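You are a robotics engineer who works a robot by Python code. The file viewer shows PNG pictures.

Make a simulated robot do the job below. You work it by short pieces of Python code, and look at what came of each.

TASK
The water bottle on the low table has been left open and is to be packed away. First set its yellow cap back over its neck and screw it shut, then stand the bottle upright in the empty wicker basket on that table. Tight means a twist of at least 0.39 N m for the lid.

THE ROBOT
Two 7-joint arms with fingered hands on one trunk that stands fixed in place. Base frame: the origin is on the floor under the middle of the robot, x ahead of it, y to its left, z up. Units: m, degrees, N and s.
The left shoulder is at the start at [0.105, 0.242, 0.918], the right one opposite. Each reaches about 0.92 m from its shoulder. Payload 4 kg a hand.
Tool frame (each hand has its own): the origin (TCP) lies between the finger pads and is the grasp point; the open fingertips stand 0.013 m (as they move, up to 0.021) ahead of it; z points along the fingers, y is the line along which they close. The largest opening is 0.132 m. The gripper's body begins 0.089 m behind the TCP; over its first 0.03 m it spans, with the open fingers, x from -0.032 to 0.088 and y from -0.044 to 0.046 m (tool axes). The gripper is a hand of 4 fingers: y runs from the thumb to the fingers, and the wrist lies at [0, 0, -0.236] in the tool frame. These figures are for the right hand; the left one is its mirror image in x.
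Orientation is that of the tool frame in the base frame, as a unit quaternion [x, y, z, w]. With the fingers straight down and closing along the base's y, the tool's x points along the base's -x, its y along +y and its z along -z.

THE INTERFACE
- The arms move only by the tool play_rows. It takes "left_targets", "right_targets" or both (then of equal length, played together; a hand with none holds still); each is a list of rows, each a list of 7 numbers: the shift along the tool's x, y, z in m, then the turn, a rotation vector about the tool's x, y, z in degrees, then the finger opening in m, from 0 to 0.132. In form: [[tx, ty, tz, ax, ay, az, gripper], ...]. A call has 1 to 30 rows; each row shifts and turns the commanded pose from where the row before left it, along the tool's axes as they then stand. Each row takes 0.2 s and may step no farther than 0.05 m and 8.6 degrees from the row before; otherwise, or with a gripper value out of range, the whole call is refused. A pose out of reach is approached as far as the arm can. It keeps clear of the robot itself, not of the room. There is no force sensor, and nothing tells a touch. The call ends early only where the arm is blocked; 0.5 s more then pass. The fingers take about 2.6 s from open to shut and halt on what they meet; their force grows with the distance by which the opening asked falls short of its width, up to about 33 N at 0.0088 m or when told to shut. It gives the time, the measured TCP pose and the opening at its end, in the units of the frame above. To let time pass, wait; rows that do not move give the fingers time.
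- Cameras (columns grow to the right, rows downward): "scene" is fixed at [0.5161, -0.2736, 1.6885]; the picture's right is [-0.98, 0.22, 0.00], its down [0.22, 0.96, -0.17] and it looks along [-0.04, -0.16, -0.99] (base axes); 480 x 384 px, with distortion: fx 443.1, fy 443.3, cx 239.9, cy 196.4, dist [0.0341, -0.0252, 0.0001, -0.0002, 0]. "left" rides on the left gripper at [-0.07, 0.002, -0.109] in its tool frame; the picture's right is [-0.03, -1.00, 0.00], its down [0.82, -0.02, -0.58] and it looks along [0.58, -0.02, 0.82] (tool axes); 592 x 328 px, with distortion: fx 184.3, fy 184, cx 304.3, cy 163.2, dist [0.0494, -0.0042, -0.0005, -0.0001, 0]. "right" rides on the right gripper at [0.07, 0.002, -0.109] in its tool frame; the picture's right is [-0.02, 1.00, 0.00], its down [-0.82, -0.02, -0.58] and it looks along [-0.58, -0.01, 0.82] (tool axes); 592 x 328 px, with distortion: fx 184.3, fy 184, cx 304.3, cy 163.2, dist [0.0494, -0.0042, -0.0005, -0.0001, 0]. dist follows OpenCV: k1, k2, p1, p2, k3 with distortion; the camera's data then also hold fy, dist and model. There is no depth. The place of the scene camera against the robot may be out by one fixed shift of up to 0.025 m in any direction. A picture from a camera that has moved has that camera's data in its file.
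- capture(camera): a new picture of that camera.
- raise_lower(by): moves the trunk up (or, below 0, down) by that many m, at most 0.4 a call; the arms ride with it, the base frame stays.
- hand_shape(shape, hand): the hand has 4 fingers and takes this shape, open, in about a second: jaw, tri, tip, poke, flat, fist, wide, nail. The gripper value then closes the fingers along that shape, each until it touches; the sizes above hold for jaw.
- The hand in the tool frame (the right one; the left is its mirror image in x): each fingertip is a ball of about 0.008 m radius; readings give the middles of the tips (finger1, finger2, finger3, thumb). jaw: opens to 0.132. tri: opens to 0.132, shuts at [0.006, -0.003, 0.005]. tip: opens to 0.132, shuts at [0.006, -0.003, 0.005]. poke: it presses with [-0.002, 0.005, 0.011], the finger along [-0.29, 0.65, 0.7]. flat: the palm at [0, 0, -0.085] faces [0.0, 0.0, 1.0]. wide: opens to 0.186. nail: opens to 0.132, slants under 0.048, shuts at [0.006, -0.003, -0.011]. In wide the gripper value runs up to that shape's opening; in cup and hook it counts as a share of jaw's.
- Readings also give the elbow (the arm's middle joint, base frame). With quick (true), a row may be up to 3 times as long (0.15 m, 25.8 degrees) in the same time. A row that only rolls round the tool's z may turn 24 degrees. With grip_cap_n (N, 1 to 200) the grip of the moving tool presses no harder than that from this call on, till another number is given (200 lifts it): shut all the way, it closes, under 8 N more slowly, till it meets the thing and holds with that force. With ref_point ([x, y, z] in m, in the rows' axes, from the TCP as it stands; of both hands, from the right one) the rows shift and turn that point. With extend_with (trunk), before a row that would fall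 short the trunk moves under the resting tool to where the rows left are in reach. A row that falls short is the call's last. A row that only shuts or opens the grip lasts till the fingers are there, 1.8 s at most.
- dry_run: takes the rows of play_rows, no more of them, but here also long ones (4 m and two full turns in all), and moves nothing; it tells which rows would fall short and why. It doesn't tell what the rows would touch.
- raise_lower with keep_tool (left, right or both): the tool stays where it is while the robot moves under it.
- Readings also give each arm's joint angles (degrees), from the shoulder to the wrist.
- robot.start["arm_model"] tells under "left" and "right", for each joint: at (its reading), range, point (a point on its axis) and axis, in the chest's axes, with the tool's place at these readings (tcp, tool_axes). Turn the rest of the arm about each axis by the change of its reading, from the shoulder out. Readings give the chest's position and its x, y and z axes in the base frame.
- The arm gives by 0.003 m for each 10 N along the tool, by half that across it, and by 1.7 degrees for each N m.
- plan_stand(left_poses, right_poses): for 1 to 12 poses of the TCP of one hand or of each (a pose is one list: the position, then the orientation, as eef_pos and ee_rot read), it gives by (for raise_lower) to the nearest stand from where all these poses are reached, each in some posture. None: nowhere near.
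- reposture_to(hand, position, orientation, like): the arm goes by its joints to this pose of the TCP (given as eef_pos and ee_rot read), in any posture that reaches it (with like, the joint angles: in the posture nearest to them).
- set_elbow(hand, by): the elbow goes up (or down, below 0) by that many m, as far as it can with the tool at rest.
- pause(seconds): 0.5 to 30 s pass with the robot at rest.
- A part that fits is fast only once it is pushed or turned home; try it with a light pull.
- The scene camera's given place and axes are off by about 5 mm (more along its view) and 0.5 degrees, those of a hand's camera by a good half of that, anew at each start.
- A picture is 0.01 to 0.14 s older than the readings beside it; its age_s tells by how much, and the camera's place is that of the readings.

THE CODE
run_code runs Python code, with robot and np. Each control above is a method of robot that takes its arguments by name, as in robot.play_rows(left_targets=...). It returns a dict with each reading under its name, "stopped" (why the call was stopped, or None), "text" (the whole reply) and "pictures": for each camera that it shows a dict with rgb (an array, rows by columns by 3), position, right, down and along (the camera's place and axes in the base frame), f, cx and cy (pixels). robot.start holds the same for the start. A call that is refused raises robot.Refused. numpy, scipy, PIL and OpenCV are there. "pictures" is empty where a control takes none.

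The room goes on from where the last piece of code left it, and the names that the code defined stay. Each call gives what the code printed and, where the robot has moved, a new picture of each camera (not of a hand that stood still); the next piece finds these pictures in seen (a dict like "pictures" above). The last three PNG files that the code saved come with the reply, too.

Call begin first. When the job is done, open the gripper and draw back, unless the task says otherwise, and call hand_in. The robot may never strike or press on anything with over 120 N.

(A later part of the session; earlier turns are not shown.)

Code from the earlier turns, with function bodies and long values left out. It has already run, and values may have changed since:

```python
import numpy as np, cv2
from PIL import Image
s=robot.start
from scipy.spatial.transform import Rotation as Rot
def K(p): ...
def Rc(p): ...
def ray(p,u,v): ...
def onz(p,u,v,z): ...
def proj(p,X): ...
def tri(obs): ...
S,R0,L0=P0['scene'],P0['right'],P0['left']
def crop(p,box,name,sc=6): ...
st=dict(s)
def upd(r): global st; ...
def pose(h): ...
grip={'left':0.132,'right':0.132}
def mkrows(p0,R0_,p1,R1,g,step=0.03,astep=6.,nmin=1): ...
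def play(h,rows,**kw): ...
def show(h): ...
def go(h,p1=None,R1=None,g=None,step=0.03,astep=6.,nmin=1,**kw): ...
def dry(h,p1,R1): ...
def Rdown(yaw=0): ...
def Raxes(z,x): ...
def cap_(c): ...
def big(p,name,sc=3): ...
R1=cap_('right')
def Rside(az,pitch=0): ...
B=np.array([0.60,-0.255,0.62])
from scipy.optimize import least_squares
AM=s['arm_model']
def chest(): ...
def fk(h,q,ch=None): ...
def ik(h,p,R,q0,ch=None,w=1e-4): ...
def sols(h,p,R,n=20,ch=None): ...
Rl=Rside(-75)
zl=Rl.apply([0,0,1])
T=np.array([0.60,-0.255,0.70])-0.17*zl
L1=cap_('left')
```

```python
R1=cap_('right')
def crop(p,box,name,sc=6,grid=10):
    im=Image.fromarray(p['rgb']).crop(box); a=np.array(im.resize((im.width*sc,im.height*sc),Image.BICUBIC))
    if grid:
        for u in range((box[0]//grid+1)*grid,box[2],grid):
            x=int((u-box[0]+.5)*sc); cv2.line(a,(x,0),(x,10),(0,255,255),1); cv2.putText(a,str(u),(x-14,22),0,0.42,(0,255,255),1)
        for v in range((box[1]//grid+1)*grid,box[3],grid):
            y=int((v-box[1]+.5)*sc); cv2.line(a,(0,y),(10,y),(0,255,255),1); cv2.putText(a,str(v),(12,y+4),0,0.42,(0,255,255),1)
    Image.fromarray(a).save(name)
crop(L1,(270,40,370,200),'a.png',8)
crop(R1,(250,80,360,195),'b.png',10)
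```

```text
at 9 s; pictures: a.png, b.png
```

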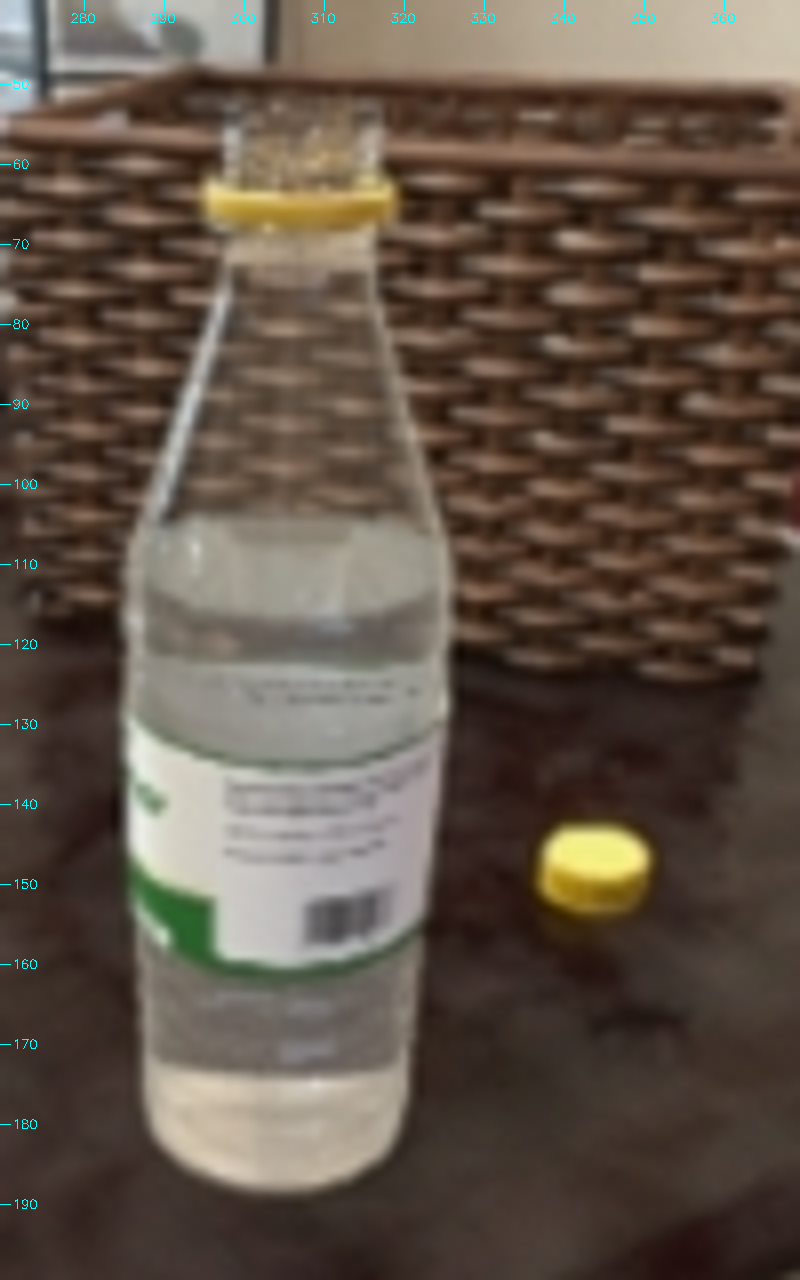

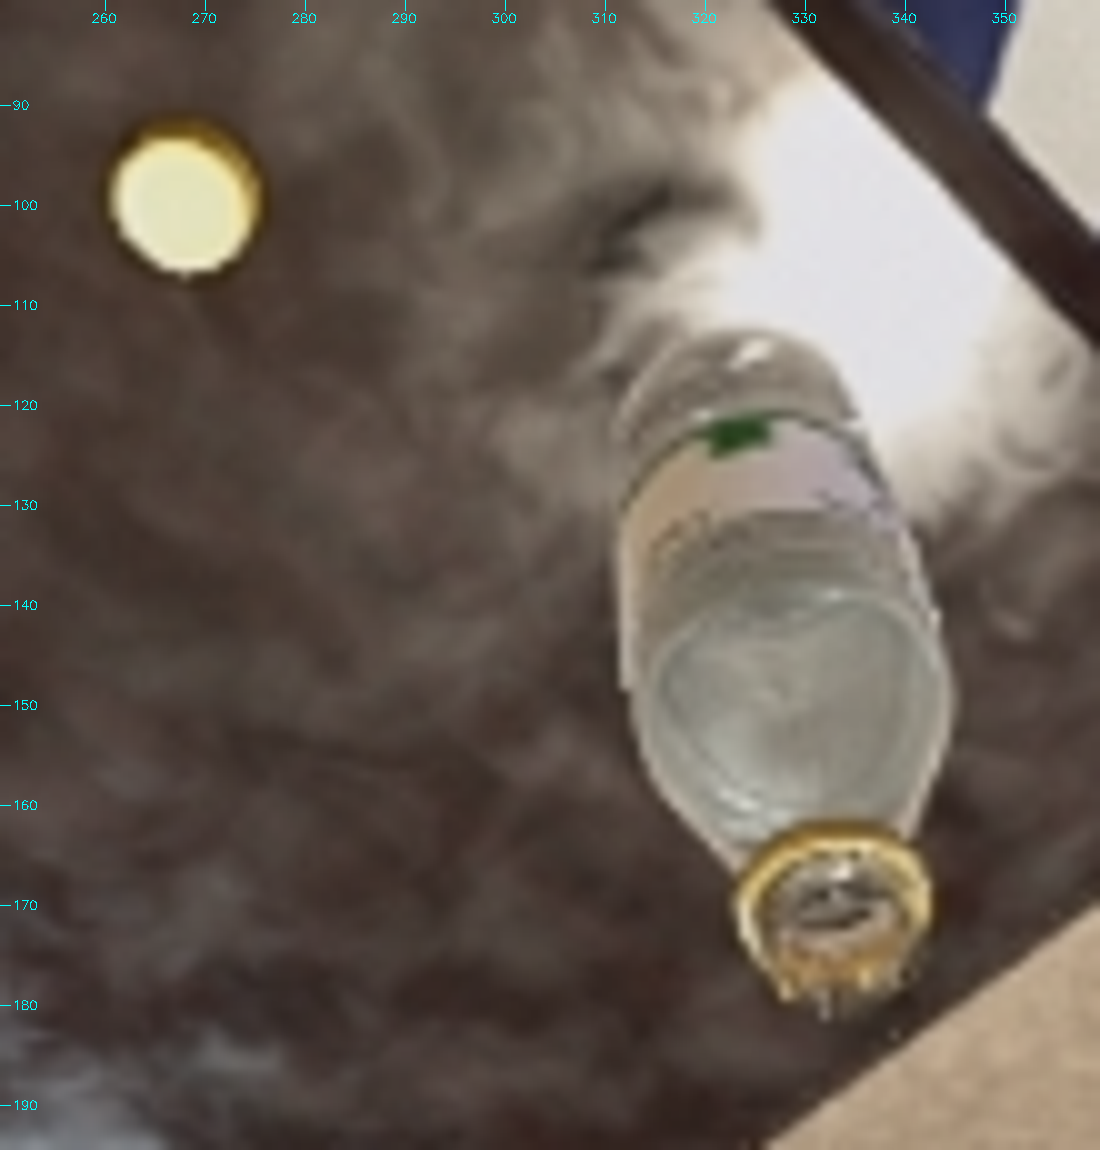

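```python
capX,e=tri([(L1,344.1,146.1),(R1,267.8,100.1)]);print('cap top',capX,e)
ringX,e=tri([(L1,307.0,64.0),(R1,333.0,170.0)]);print('ring',ringX,e)
print(tri([(R0,340.5,99.2),(R1,267.8,100.1)]))
def depth(p,X): return (X-p['position'])@p['along']
print('cap d',14.4*depth(L1,capX)/184.3,14.6*depth(R1,capX)/184.3,'ring d',24*depth(L1,ringX)/184.3,19.6*depth(R1,ringX)/184.3)
def onaxis(p,u,v,xy):
    o,d=ray(p,u,v); t=((np.array(xy[:2])-o[:2])@d[:2])/(d[:2]@d[:2]); return o+t*d
for nm,u,v in[('top',307.5,52.5),('shoulder',305.6,110),('labeltop',305,128.5),('labelbot',304.3,152),('base',304,178)]:
    X=onaxis(L1,u,v,ringX);print(nm,X)
X=onaxis(L1,305,128,ringX);print('dia',40*depth(L1,X)/184.3)
print('cap side',onaxis(L1,344,146.1,capX),onaxis(L1,343.6,150.3,capX))
print('scene pred',proj(S,capX),proj(S,ringX))
```

```text
cap top [ 0.529  -0.3872  0.5494] [0.0043, 0.0043]
ring [ 0.5949 -0.2548  0.7346] [0.0052, 0.0052]
(array([ 0.5258, -0.3886,  0.537 ]), [0.0023, 0.0023])
cap d 0.035086654684112595 0.033917132917534475 ring d 0.032603944228780705 0.03325047614756578
top [ 0.5987 -0.2538  0.7506]
shoulder [ 0.5988 -0.2538  0.6762]
labeltop [ 0.5988 -0.2538  0.6457]
labelbot [ 0.5988 -0.2538  0.6006]
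base [ 0.5978 -0.254   0.5407]
dia 0.06532807868933153
cap side [ 0.5332 -0.3871  0.551 ] [ 0.5324 -0.3872  0.5393]
scene pred [[225.2728 228.7482]] [[205.3683 288.6236]]
at 9 s; pictures: none, as the robot has not moved
```

```python
views={'left':[],'right':[]}
def snap(h,wait=0.5):
    if wait: upd(robot.pause(seconds=wait))
    p=cap_(h); P,R=pose(h); p=dict(p); p['tp']=P;p['tR']=R; views[h].append(p); return p
snap('right');snap('left',0)
for pos,yaw in[([0.50,-0.39,0.80],0),([0.525,-0.39,0.78],50),([0.525,-0.39,0.78],100),([0.525,-0.39,0.78],40),([0.525,-0.39,0.78],-50),([0.525,-0.39,0.78],-100),([0.525,-0.39,0.78],-150)]:
    go('right',pos,Rdown(yaw),g=0.10,astep=8); snap('right')
def sheet(ps,name,cols=2,sc=1.5):
    ims=[cv2.resize(p['rgb'],None,fx=sc,fy=sc,interpolation=cv2.INTER_CUBIC) for p in ps]
    while len(ims)%cols: ims.append(ims[0]*0)
    Image.fromarray(np.vstack([np.hstack(ims[i:i+cols]) for i in range(0,len(ims),cols)])).save(name)
sheet(views['right'],'a.png')
```

```text
right pos [ 0.501  -0.3891  0.7988] axes x [-1.    -0.    -0.002] z [ 0.002 -0.008 -1.   ] w 0.0958 q [144.1, 70.9, -111.1, 111.2, 104.0, -97.3, -51.0] elb [0.2292, -0.5662, 0.9888]
right pos [ 0.5242 -0.3896  0.7802] axes x [-0.6407 -0.7678  0.001 ] z [-0.0027  0.001  -1.    ] w 0.097 q [137.4, 68.6, -108.4, 106.8, 102.0, -94.8, -102.9] elb [0.2464, -0.561, 0.9879]
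right pos [ 0.5249 -0.3893  0.7781] axes x [ 0.176  -0.9844  0.0002] z [ 0.0028  0.0002 -1.    ] w 0.097 q [138.6, 68.8, -108.9, 107.2, 102.1, -94.7, -153.0] elb [0.244, -0.5594, 0.9837]
right pos [ 0.5245 -0.3903  0.7801] axes x [-0.7662 -0.6426 -0.0044] z [ 0.0031  0.0032 -1.    ] w 0.097 q [139.5, 68.7, -110.4, 107.0, 102.3, -94.1, -93.1] elb [0.2448, -0.5586, 0.9881]
right pos [ 0.5245 -0.3894  0.7804] axes x [-0.6407  0.7678  0.0001] z [-0.0035 -0.0028 -1.    ] w 0.097 q [141.3, 68.2, -113.3, 107.1, 102.8, -93.2, -3.0] elb [0.2463, -0.5585, 0.9939]
right pos [ 0.5256 -0.3907  0.7807] axes x [0.1776 0.9841 0.    ] z [ 0.  0. -1.] w 0.097 q [141.4, 68.1, -113.8, 106.8, 102.8, -92.9, 46.7] elb [0.2422, -0.5604, 0.9956]
right pos [ 0.5248 -0.3884  0.7789] axes x [0.8668 0.4986 0.001 ] z [-0.001   0.0039 -1.    ] w 0.097 q [146.5, 67.5, -118.9, 106.9, 104.7, -91.4, 96.2] elb [0.2455, -0.5583, 1.0009]
at 27 s; pictures: scene, right, a.png
```

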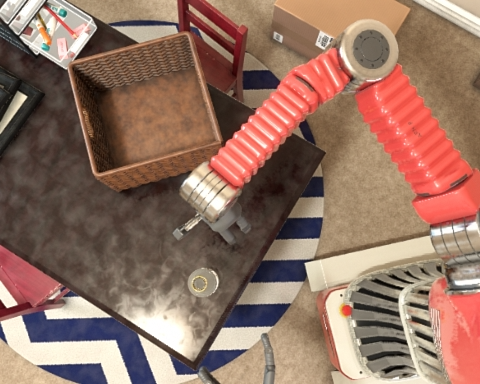

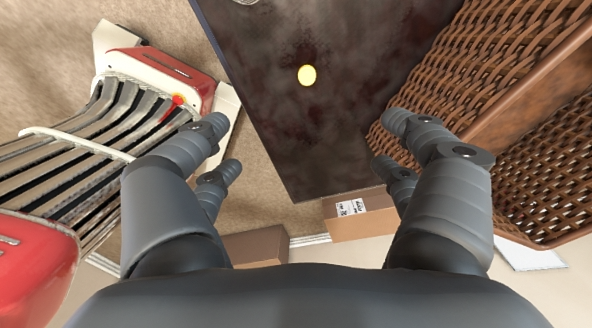

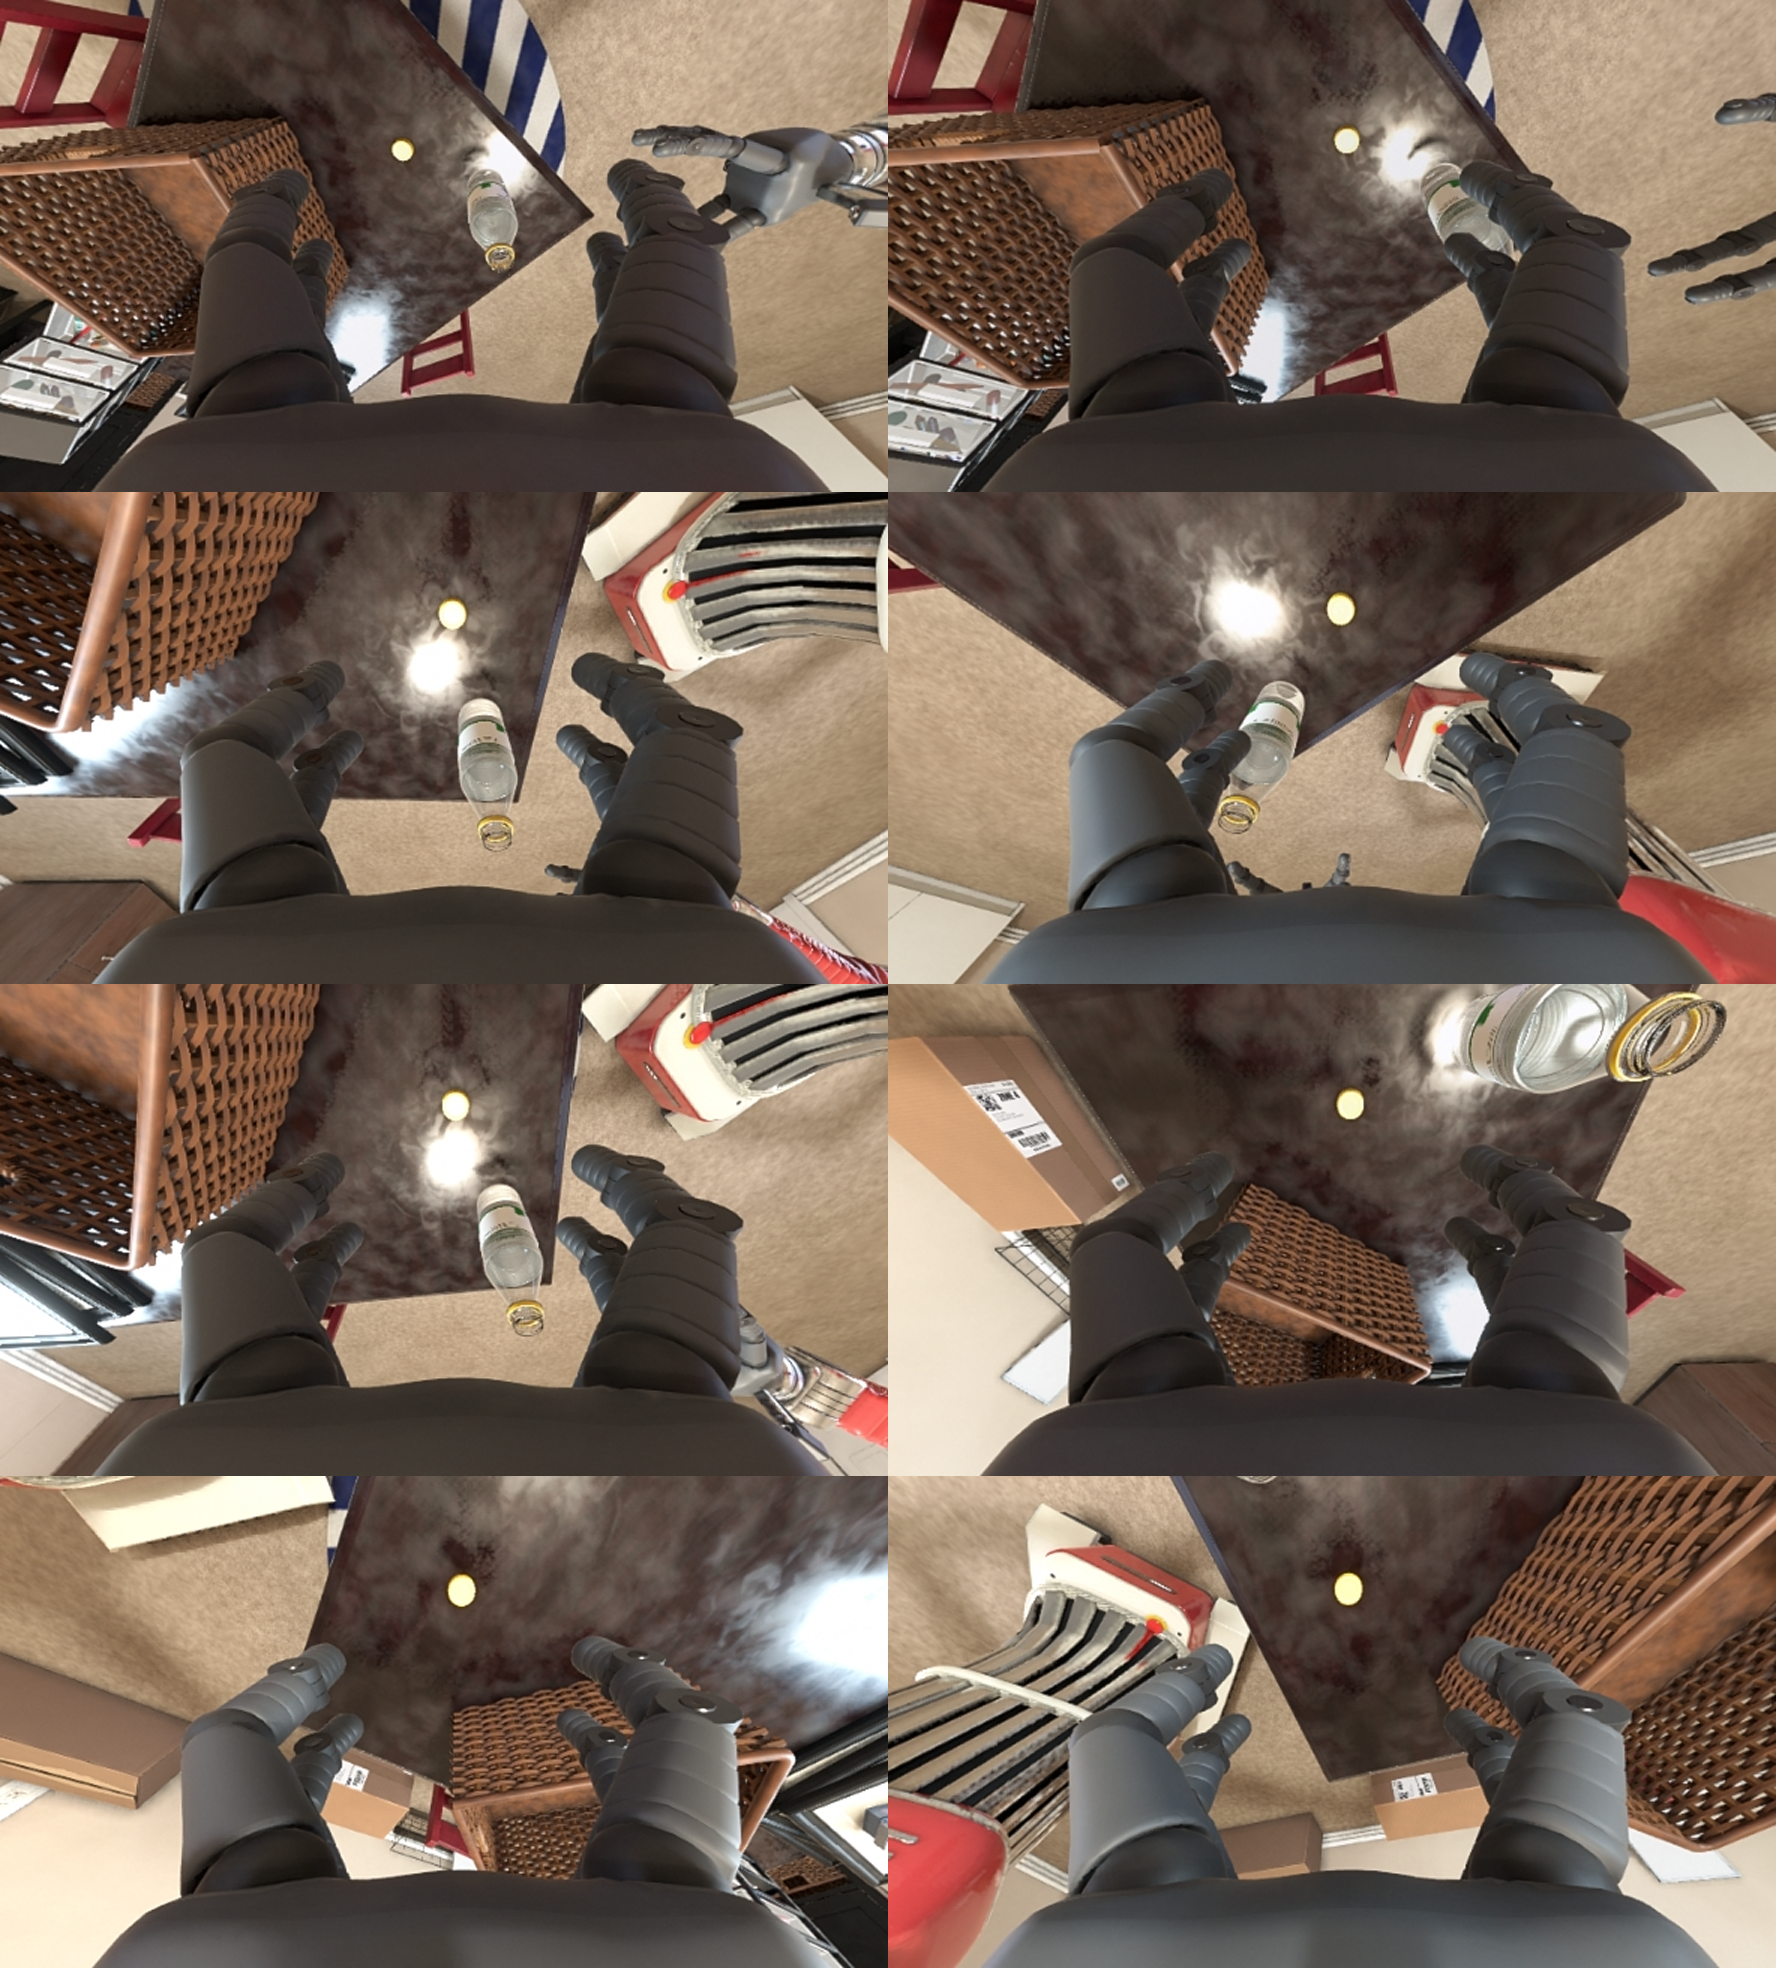

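```python
for pos,yaw in[([0.527,-0.39,0.65],-150),([0.527,-0.39,0.65],-60),([0.527,-0.39,0.65],30),([0.527,-0.39,0.65],105),([0.527,-0.39,0.61],105)]:
    go('right',pos,Rdown(yaw),g=0.075,astep=8,step=0.025); snap('right')
L2=snap('left',0)
sheet(views['right'][8:]+[L2],'a.png')
```

```text
right pos [ 0.5275 -0.3908  0.6508] axes x [ 0.869   0.4948 -0.0015] z [ 0.0015 -0.0058 -1.    ] w 0.0743 q [131.8, 68.1, -122.1, 109.0, 93.8, -76.8, 98.5] elb [0.2567, -0.5637, 0.9595]
right pos [ 0.5259 -0.3891  0.6495] axes x [-0.5015  0.8652 -0.0027] z [ 0.0007 -0.0027 -1.    ] w 0.0743 q [128.8, 68.7, -118.6, 108.9, 93.1, -78.0, 8.0] elb [0.2552, -0.5614, 0.9559]
right pos [ 0.528  -0.3907  0.6498] axes x [-0.8617 -0.5074 -0.0005] z [-0.0005  0.0019 -1.    ] w 0.0743 q [127.5, 68.7, -117.6, 108.2, 93.1, -77.9, -82.9] elb [0.2552, -0.5614, 0.9559]
right pos [ 0.5288 -0.3902  0.6488] axes x [ 0.258  -0.9661  0.    ] z [ 0.  0. -1.] w 0.0743 q [126.2, 68.7, -116.6, 108.2, 92.6, -78.0, -157.1] elb [0.2543, -0.5615, 0.9535]
right pos [ 0.5271 -0.3903  0.6097] axes x [ 0.265  -0.9643  0.002 ] z [ 0.0044 -0.0008 -1.    ] w 0.0743 q [121.5, 68.2, -117.4, 107.6, 89.2, -73.1, -156.8] elb [0.2612, -0.5594, 0.9376]
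at 40 s; pictures: scene, right, a.png
```

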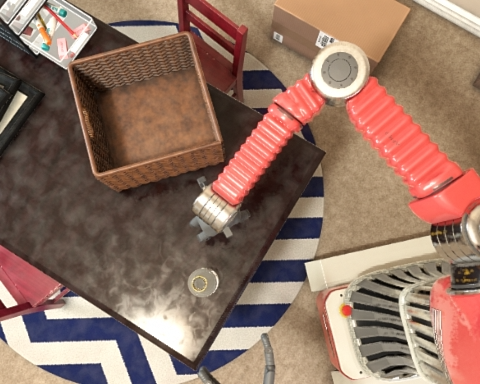

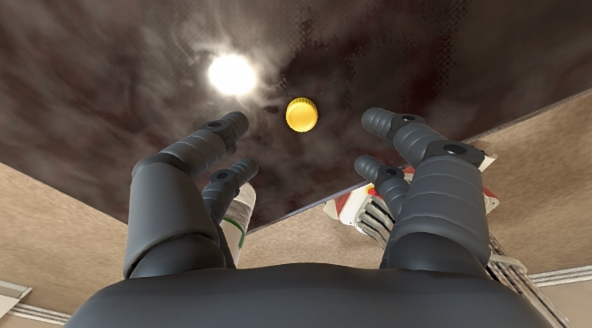

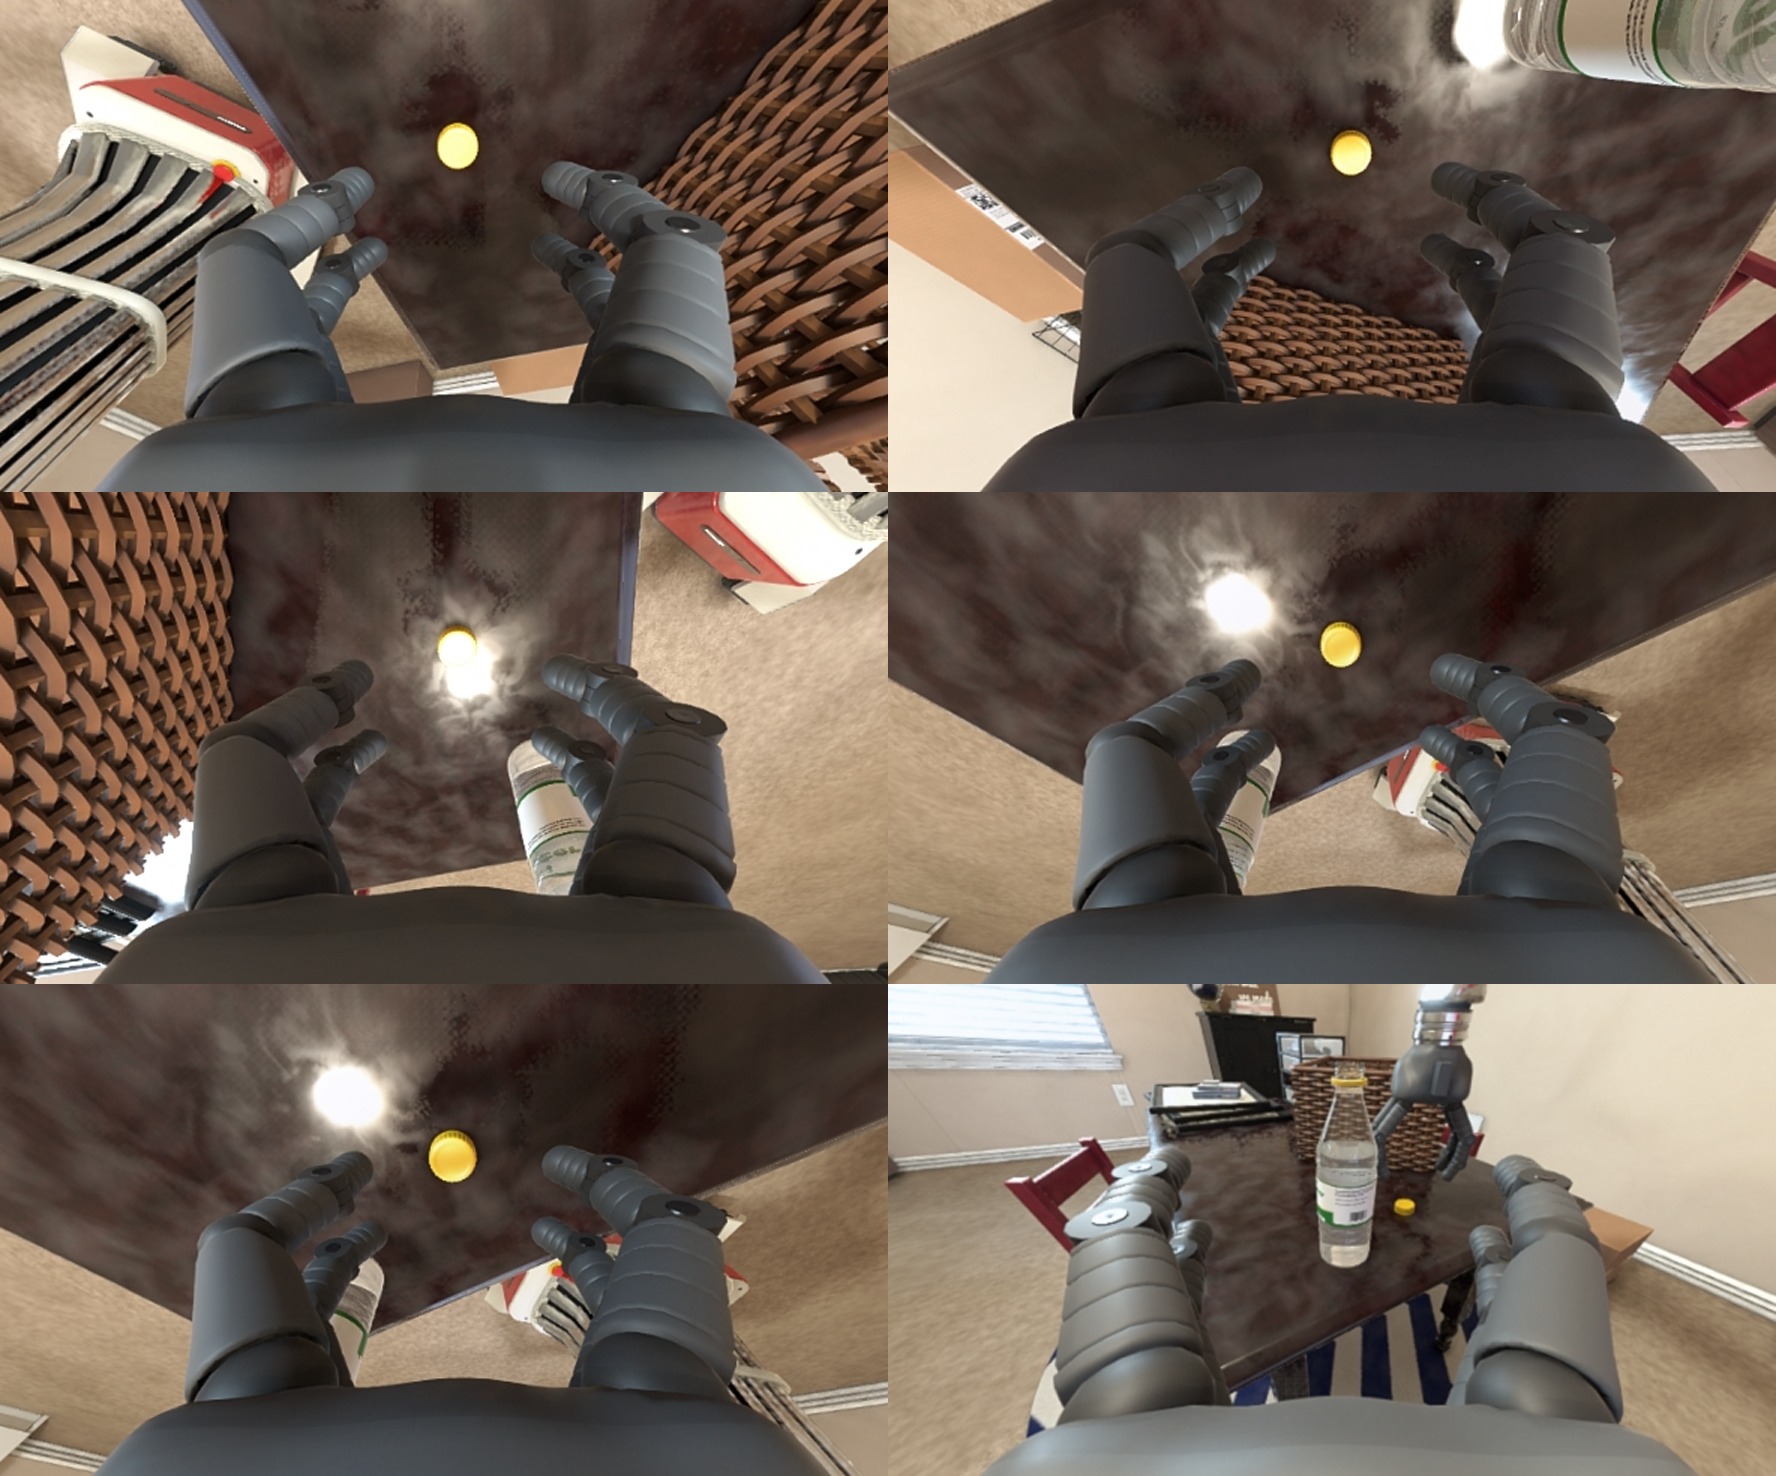

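```python
def mount(p):
    Rt=p['tR'].as_matrix(); return Rt.T@(p['position']-p['tp']),Rt.T@Rc(p)
MN={}
for h in views:
    ms=[mount(p) for p in views[h]]
    MN[h]=(np.mean([m[0] for m in ms],0),Rot.from_matrix([m[1] for m in ms]).mean())
    print(h,MN[h][0],np.std([m[0] for m in ms],0),np.std([(MN[h][1].inv()*Rot.from_matrix(m[1])).as_rotvec(degrees=True) for m in ms],0))
COR={'left':np.zeros(6),'right':np.zeros(6)}
def fix(p,h,c=None):
    c=COR[h] if c is None else c
    q=dict(p); Rm=Rc(p); Rt=Rm@MN[h][1].as_matrix().T
    q['position']=p['position']+Rt@c[:3]
    Rn=Rm@Rot.from_rotvec(c[3:]).as_matrix(); q['right'],q['down'],q['along']=Rn.T; return q
DIRS=np.stack([np.cos(np.arange(16)*np.pi/8),np.sin(np.arange(16)*np.pi/8)],1)
def ycontour(p,uv,rad,sc=8,frac=0.35):
    u,v=int(uv[0]),int(uv[1]);u0=max(u-rad,0);v0=max(v-rad,0)
    a=p['rgb'][v0:v+rad,u0:u+rad].astype(np.float32)
    a=cv2.resize(a,None,fx=sc,fy=sc,interpolation=cv2.INTER_CUBIC)
    y=a[...,1]-a[...,2]
    m=(y>40).astype(np.uint8)
    cs,_=cv2.findContours(m,cv2.RETR_EXTERNAL,cv2.CHAIN_APPROX_NONE)
    c=max(cs,key=cv2.contourArea)[:,0].astype(float)
    return (c+.5)/sc-.5+[u0,v0]
th=np.linspace(0,2*np.pi,72,endpoint=False)
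def cyl(c,r,h):
    ring=np.stack([r*np.cos(th),r*np.sin(th),0*th],1)
    return np.vstack([c+ring,c+ring-[0,0,h]])
obs=[]
tiles=[]
for i,p in enumerate(views['right']):
    uv=proj(p,[0.528,-0.39,0.54])[0]
    c=ycontour(p,uv,26); obs.append((p,(c@DIRS.T).max(0),c))
def res(x,use):
    out=[]
    for i in use:
        p,sup,_=obs[i]
        uv=proj(fix(p,'right',x[5:11]),cyl(x[:3],x[3],x[4]))
        out.append(((uv@DIRS.T).max(0)+x[11]-sup)/2.)
    return np.r_[np.concatenate(out),x[5:8]/0.003*.5,x[8:11]/0.005*.5,(x[4]-0.013)/0.002]
use=[i for i in range(len(obs)) if i!=10]
o=least_squares(res,np.r_[0.528,-0.39,0.545,0.0165,0.013,np.zeros(7)],args=(use,),x_scale=0.001,loss='soft_l1')
print(o.x, np.degrees(o.x[8:11]));print(np.sqrt((o.fun[:16*len(use)].reshape(-1,16)**2).mean(1))*2)
xo=o.x
for i,(p,sup,c) in enumerate(obs):
    uv=proj(fix(p,'right',xo[5:11]),cyl(xo[:3],xo[3],xo[4]));u,v=uv.mean(0).astype(int)
    a=cv2.resize(p['rgb'][v-22:v+22,u-22:u+22],None,fx=8,fy=8,interpolation=cv2.INTER_CUBIC)
    for q in uv: cv2.circle(a,tuple(((q-[u-22,v-22]+.5)*8).astype(int).tolist()),1,(255,0,0),-1)
    tiles.append(a)
while len(tiles)%5: tiles.append(tiles[0]*0)
Image.fromarray(np.vstack([np.hstack(tiles[i:i+5]) for i in range(0,len(tiles),5)])).save('a.png')
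```

```text
left [-0.0706  0.0035 -0.1107] [0.001  0.0002 0.0002] [0.055  0.0508 0.0253]
right [ 0.0695  0.0022 -0.1076] [0.0004 0.001  0.0006] [0.0711 0.0958 0.0654]
[ 0.53   -0.3885  0.5411  0.0176  0.0119 -0.0006  0.0004 -0.0004 -0.0092
 -0.003   0.0019 -1.1362] [-0.5253 -0.1711  0.1099]
[0.5545 2.3448 1.1978 0.5254 2.704  0.6199 0.7219 0.9631 0.467  0.4071
 0.3293 0.4846]
at 40 s; pictures: a.png
```

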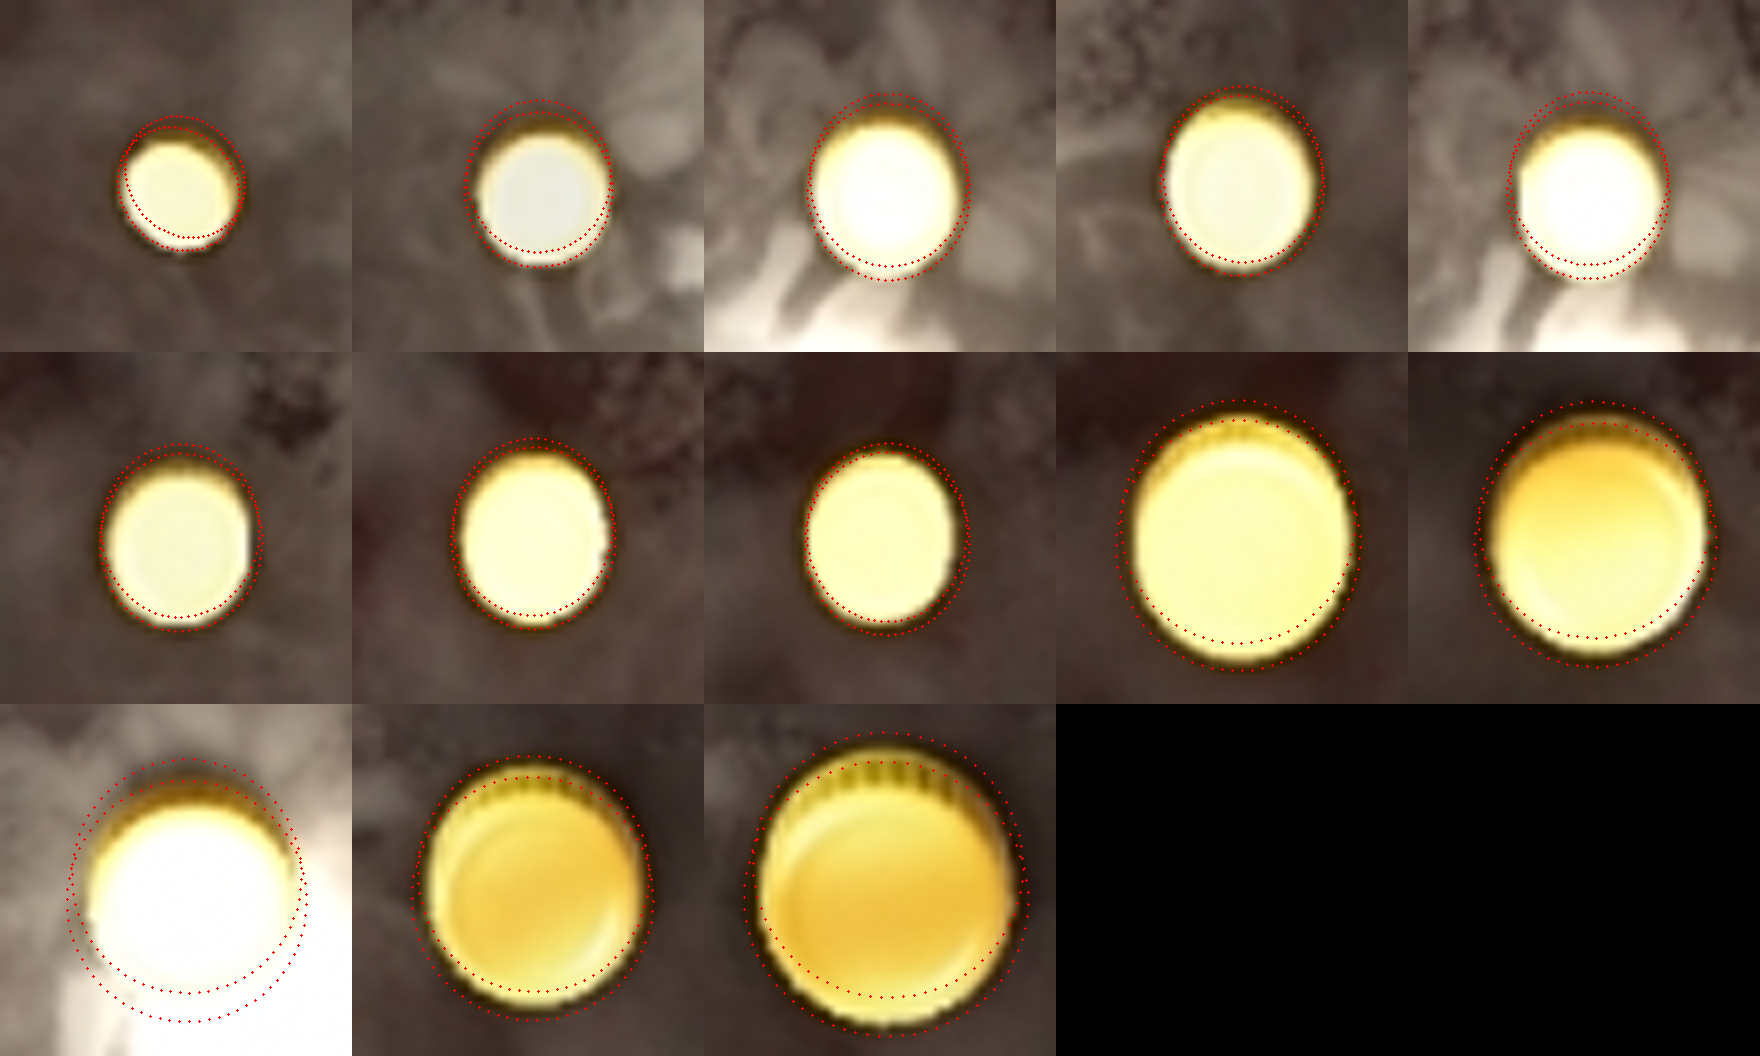

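```python
COR['right']=xo[5:11]
go('left',np.array([0.597,-0.255,0.605])-0.15*zl,Rl,step=0.02)
go('right',[0.530,-0.3885,0.568],Rdown(105),g=0.042,step=0.015)
Rp=snap('right',1.0);Lp=snap('left',0)
show('right');print(st['right_fingertips'])
def tips(h):
    P,R=pose(h);return P+R.apply(np.array(st[h+'_fingertips']))
def overlay(p,pts,box,name,sc=6):
    a=np.array(Image.fromarray(p['rgb']).crop(box).resize(((box[2]-box[0])*sc,(box[3]-box[1])*sc),Image.BICUBIC))
    for q in proj(p,pts): cv2.circle(a,tuple(((q-box[:2]+.5)*sc).astype(int).tolist()),1,(255,0,0),-1)
    Image.fromarray(a).save(name)
def ballpts(p,c,r=0.008):
    d=c-p['position'];d/=np.linalg.norm(d);a=np.cross(d,[0.3,0.2,1]);a/=np.linalg.norm(a);b=np.cross(d,a)
    return c+r*(np.outer(np.cos(th),a)+np.outer(np.sin(th),b))
pf=fix(Rp,'right')
overlay(pf,np.vstack([ballpts(pf,c) for c in tips('right')]+[cyl(xo[:3],0.016,0.012)]),(220,80,390,210),'a.png',8)
overlay(Lp,np.vstack([ballpts(Lp,c) for c in tips('right')]+[cyl(xo[:3],0.016,0.012)]),(300,50,400,140),'b.png',12)
```

```text
left pos [ 0.5596 -0.1103  0.6051] axes x [-0.0003 -0.0051 -1.    ] z [ 0.2588 -0.9659  0.0048] w 0.1318 q [74.1, 30.1, -94.2, 92.6, -139.6, -20.0, -74.5] elb [0.3661, 0.3918, 0.7271]
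right pos [ 0.5287 -0.3884  0.5671] axes x [ 0.2553 -0.9669  0.0019] z [ 0.0044 -0.0009 -1.    ] w 0.0426 q [119.9, 65.7, -121.8, 105.8, 87.8, -67.3, -155.5] elb [0.2738, -0.5539, 0.9328]
right pos [ 0.5288 -0.3886  0.5676] axes x [ 0.2553 -0.9669  0.0019] z [ 0.0044 -0.0009 -1.    ] w 0.041 q [120.0, 65.8, -121.8, 105.8, 87.7, -67.3, -155.5] elb [0.2738, -0.5539, 0.9328]
[[0.0182, 0.0286, 0.0054], [-0.0177, 0.028, 0.0046], [-0.0177, -0.0287, 0.0052], [0.018, -0.0284, 0.0051]]
at 44 s; pictures: scene, right, left, a.png, b.png
```

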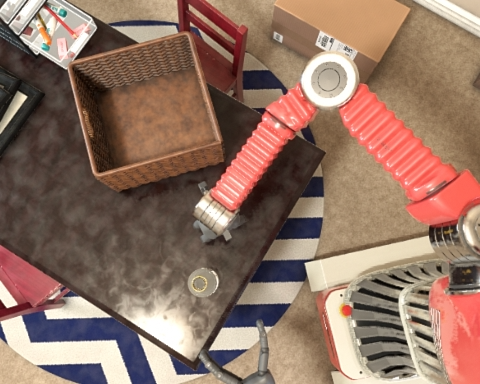

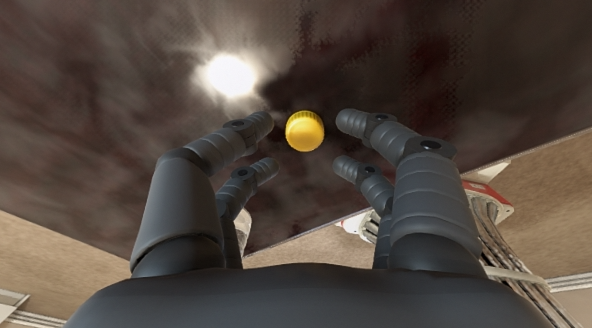

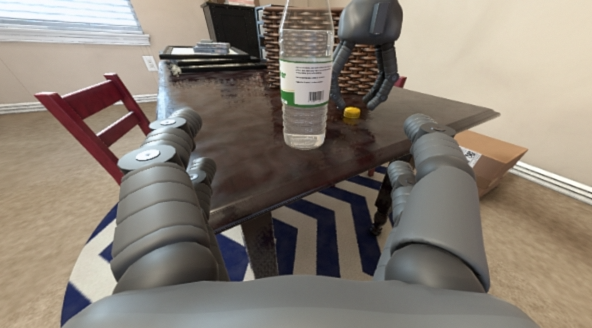

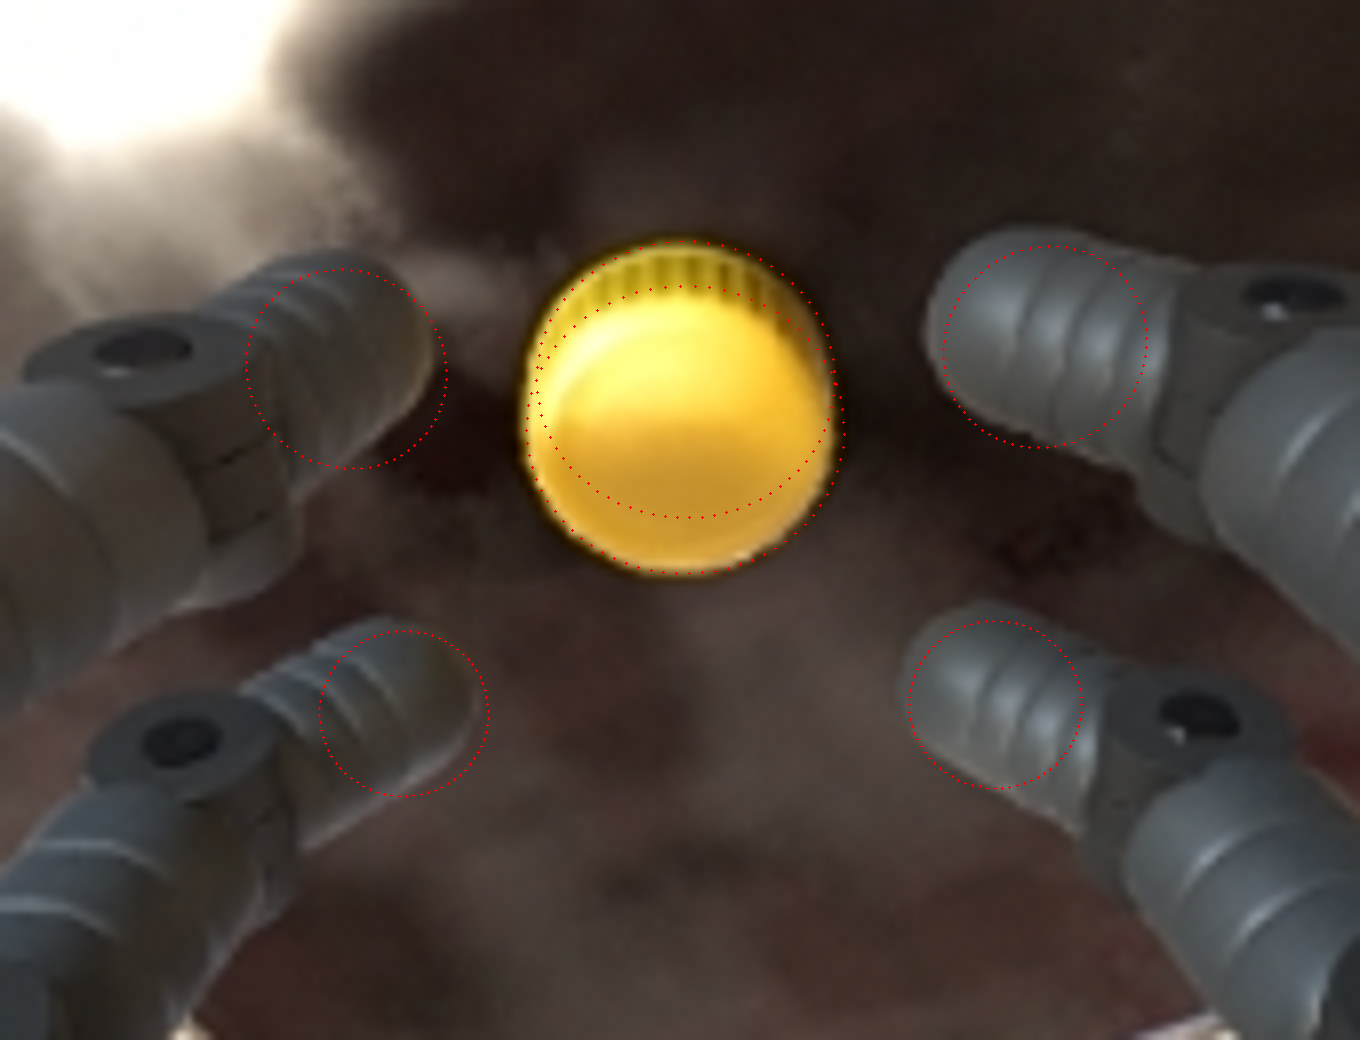

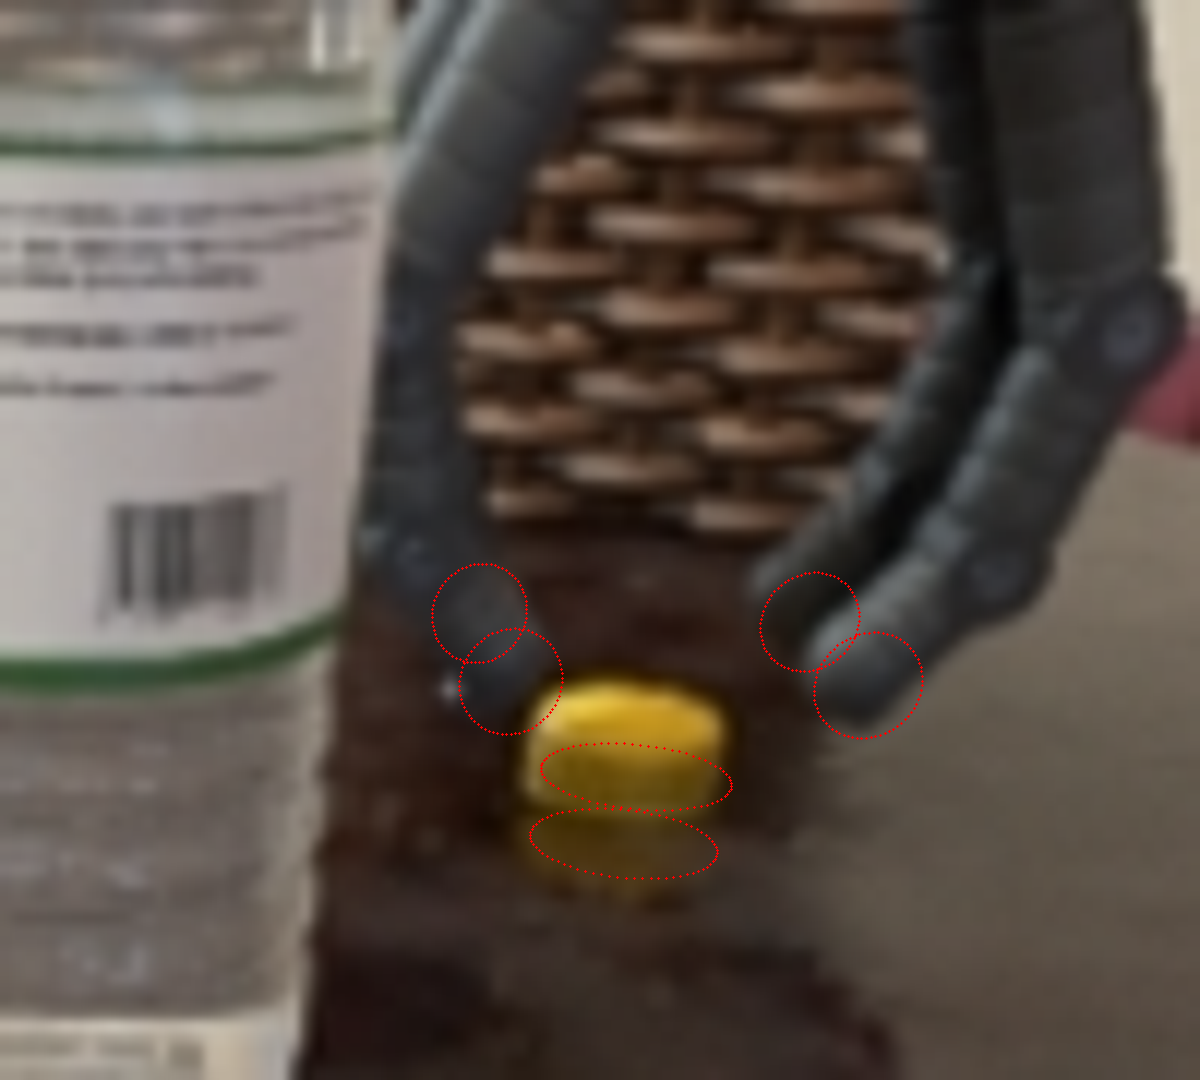

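```python
def rel(h,d=(0,0,0),rv=(0,0,0),g=None,n=1,hold=2,**kw):
    # d, rv in base axes
    p0,R0_=pose(h)
    if g is not None: grip[h]=g
    rows=mkrows(p0,R0_,p0+np.array(d),Rot.from_rotvec(np.radians(rv))*R0_,grip[h],0.03,8,n)+[[0,0,0,0,0,0,grip[h]]]*hold
    r=play(h,rows,**kw);show(h);return r
rel('right',[0.001,0,-0.015],n=4,hold=4)
Rp=snap('right',0);Lp=snap('left',0)
pf=fix(Rp,'right')
overlay(pf,np.vstack([ballpts(pf,c) for c in tips('right')]+[cyl(xo[:3],0.016,0.012)]),(220,80,390,210),'a.png',6)
crop(Lp,(320,75,390,135),'b.png',16)
```

```text
right pos [ 0.5291 -0.3875  0.5522] axes x [ 0.2553 -0.9669  0.0019] z [ 0.0044 -0.0009 -1.    ] w 0.041 q [118.1, 65.1, -122.0, 104.9, 86.9, -65.6, -155.3] elb [0.2789, -0.5531, 0.9251]
at 45 s; pictures: scene, right, a.png, b.png
```

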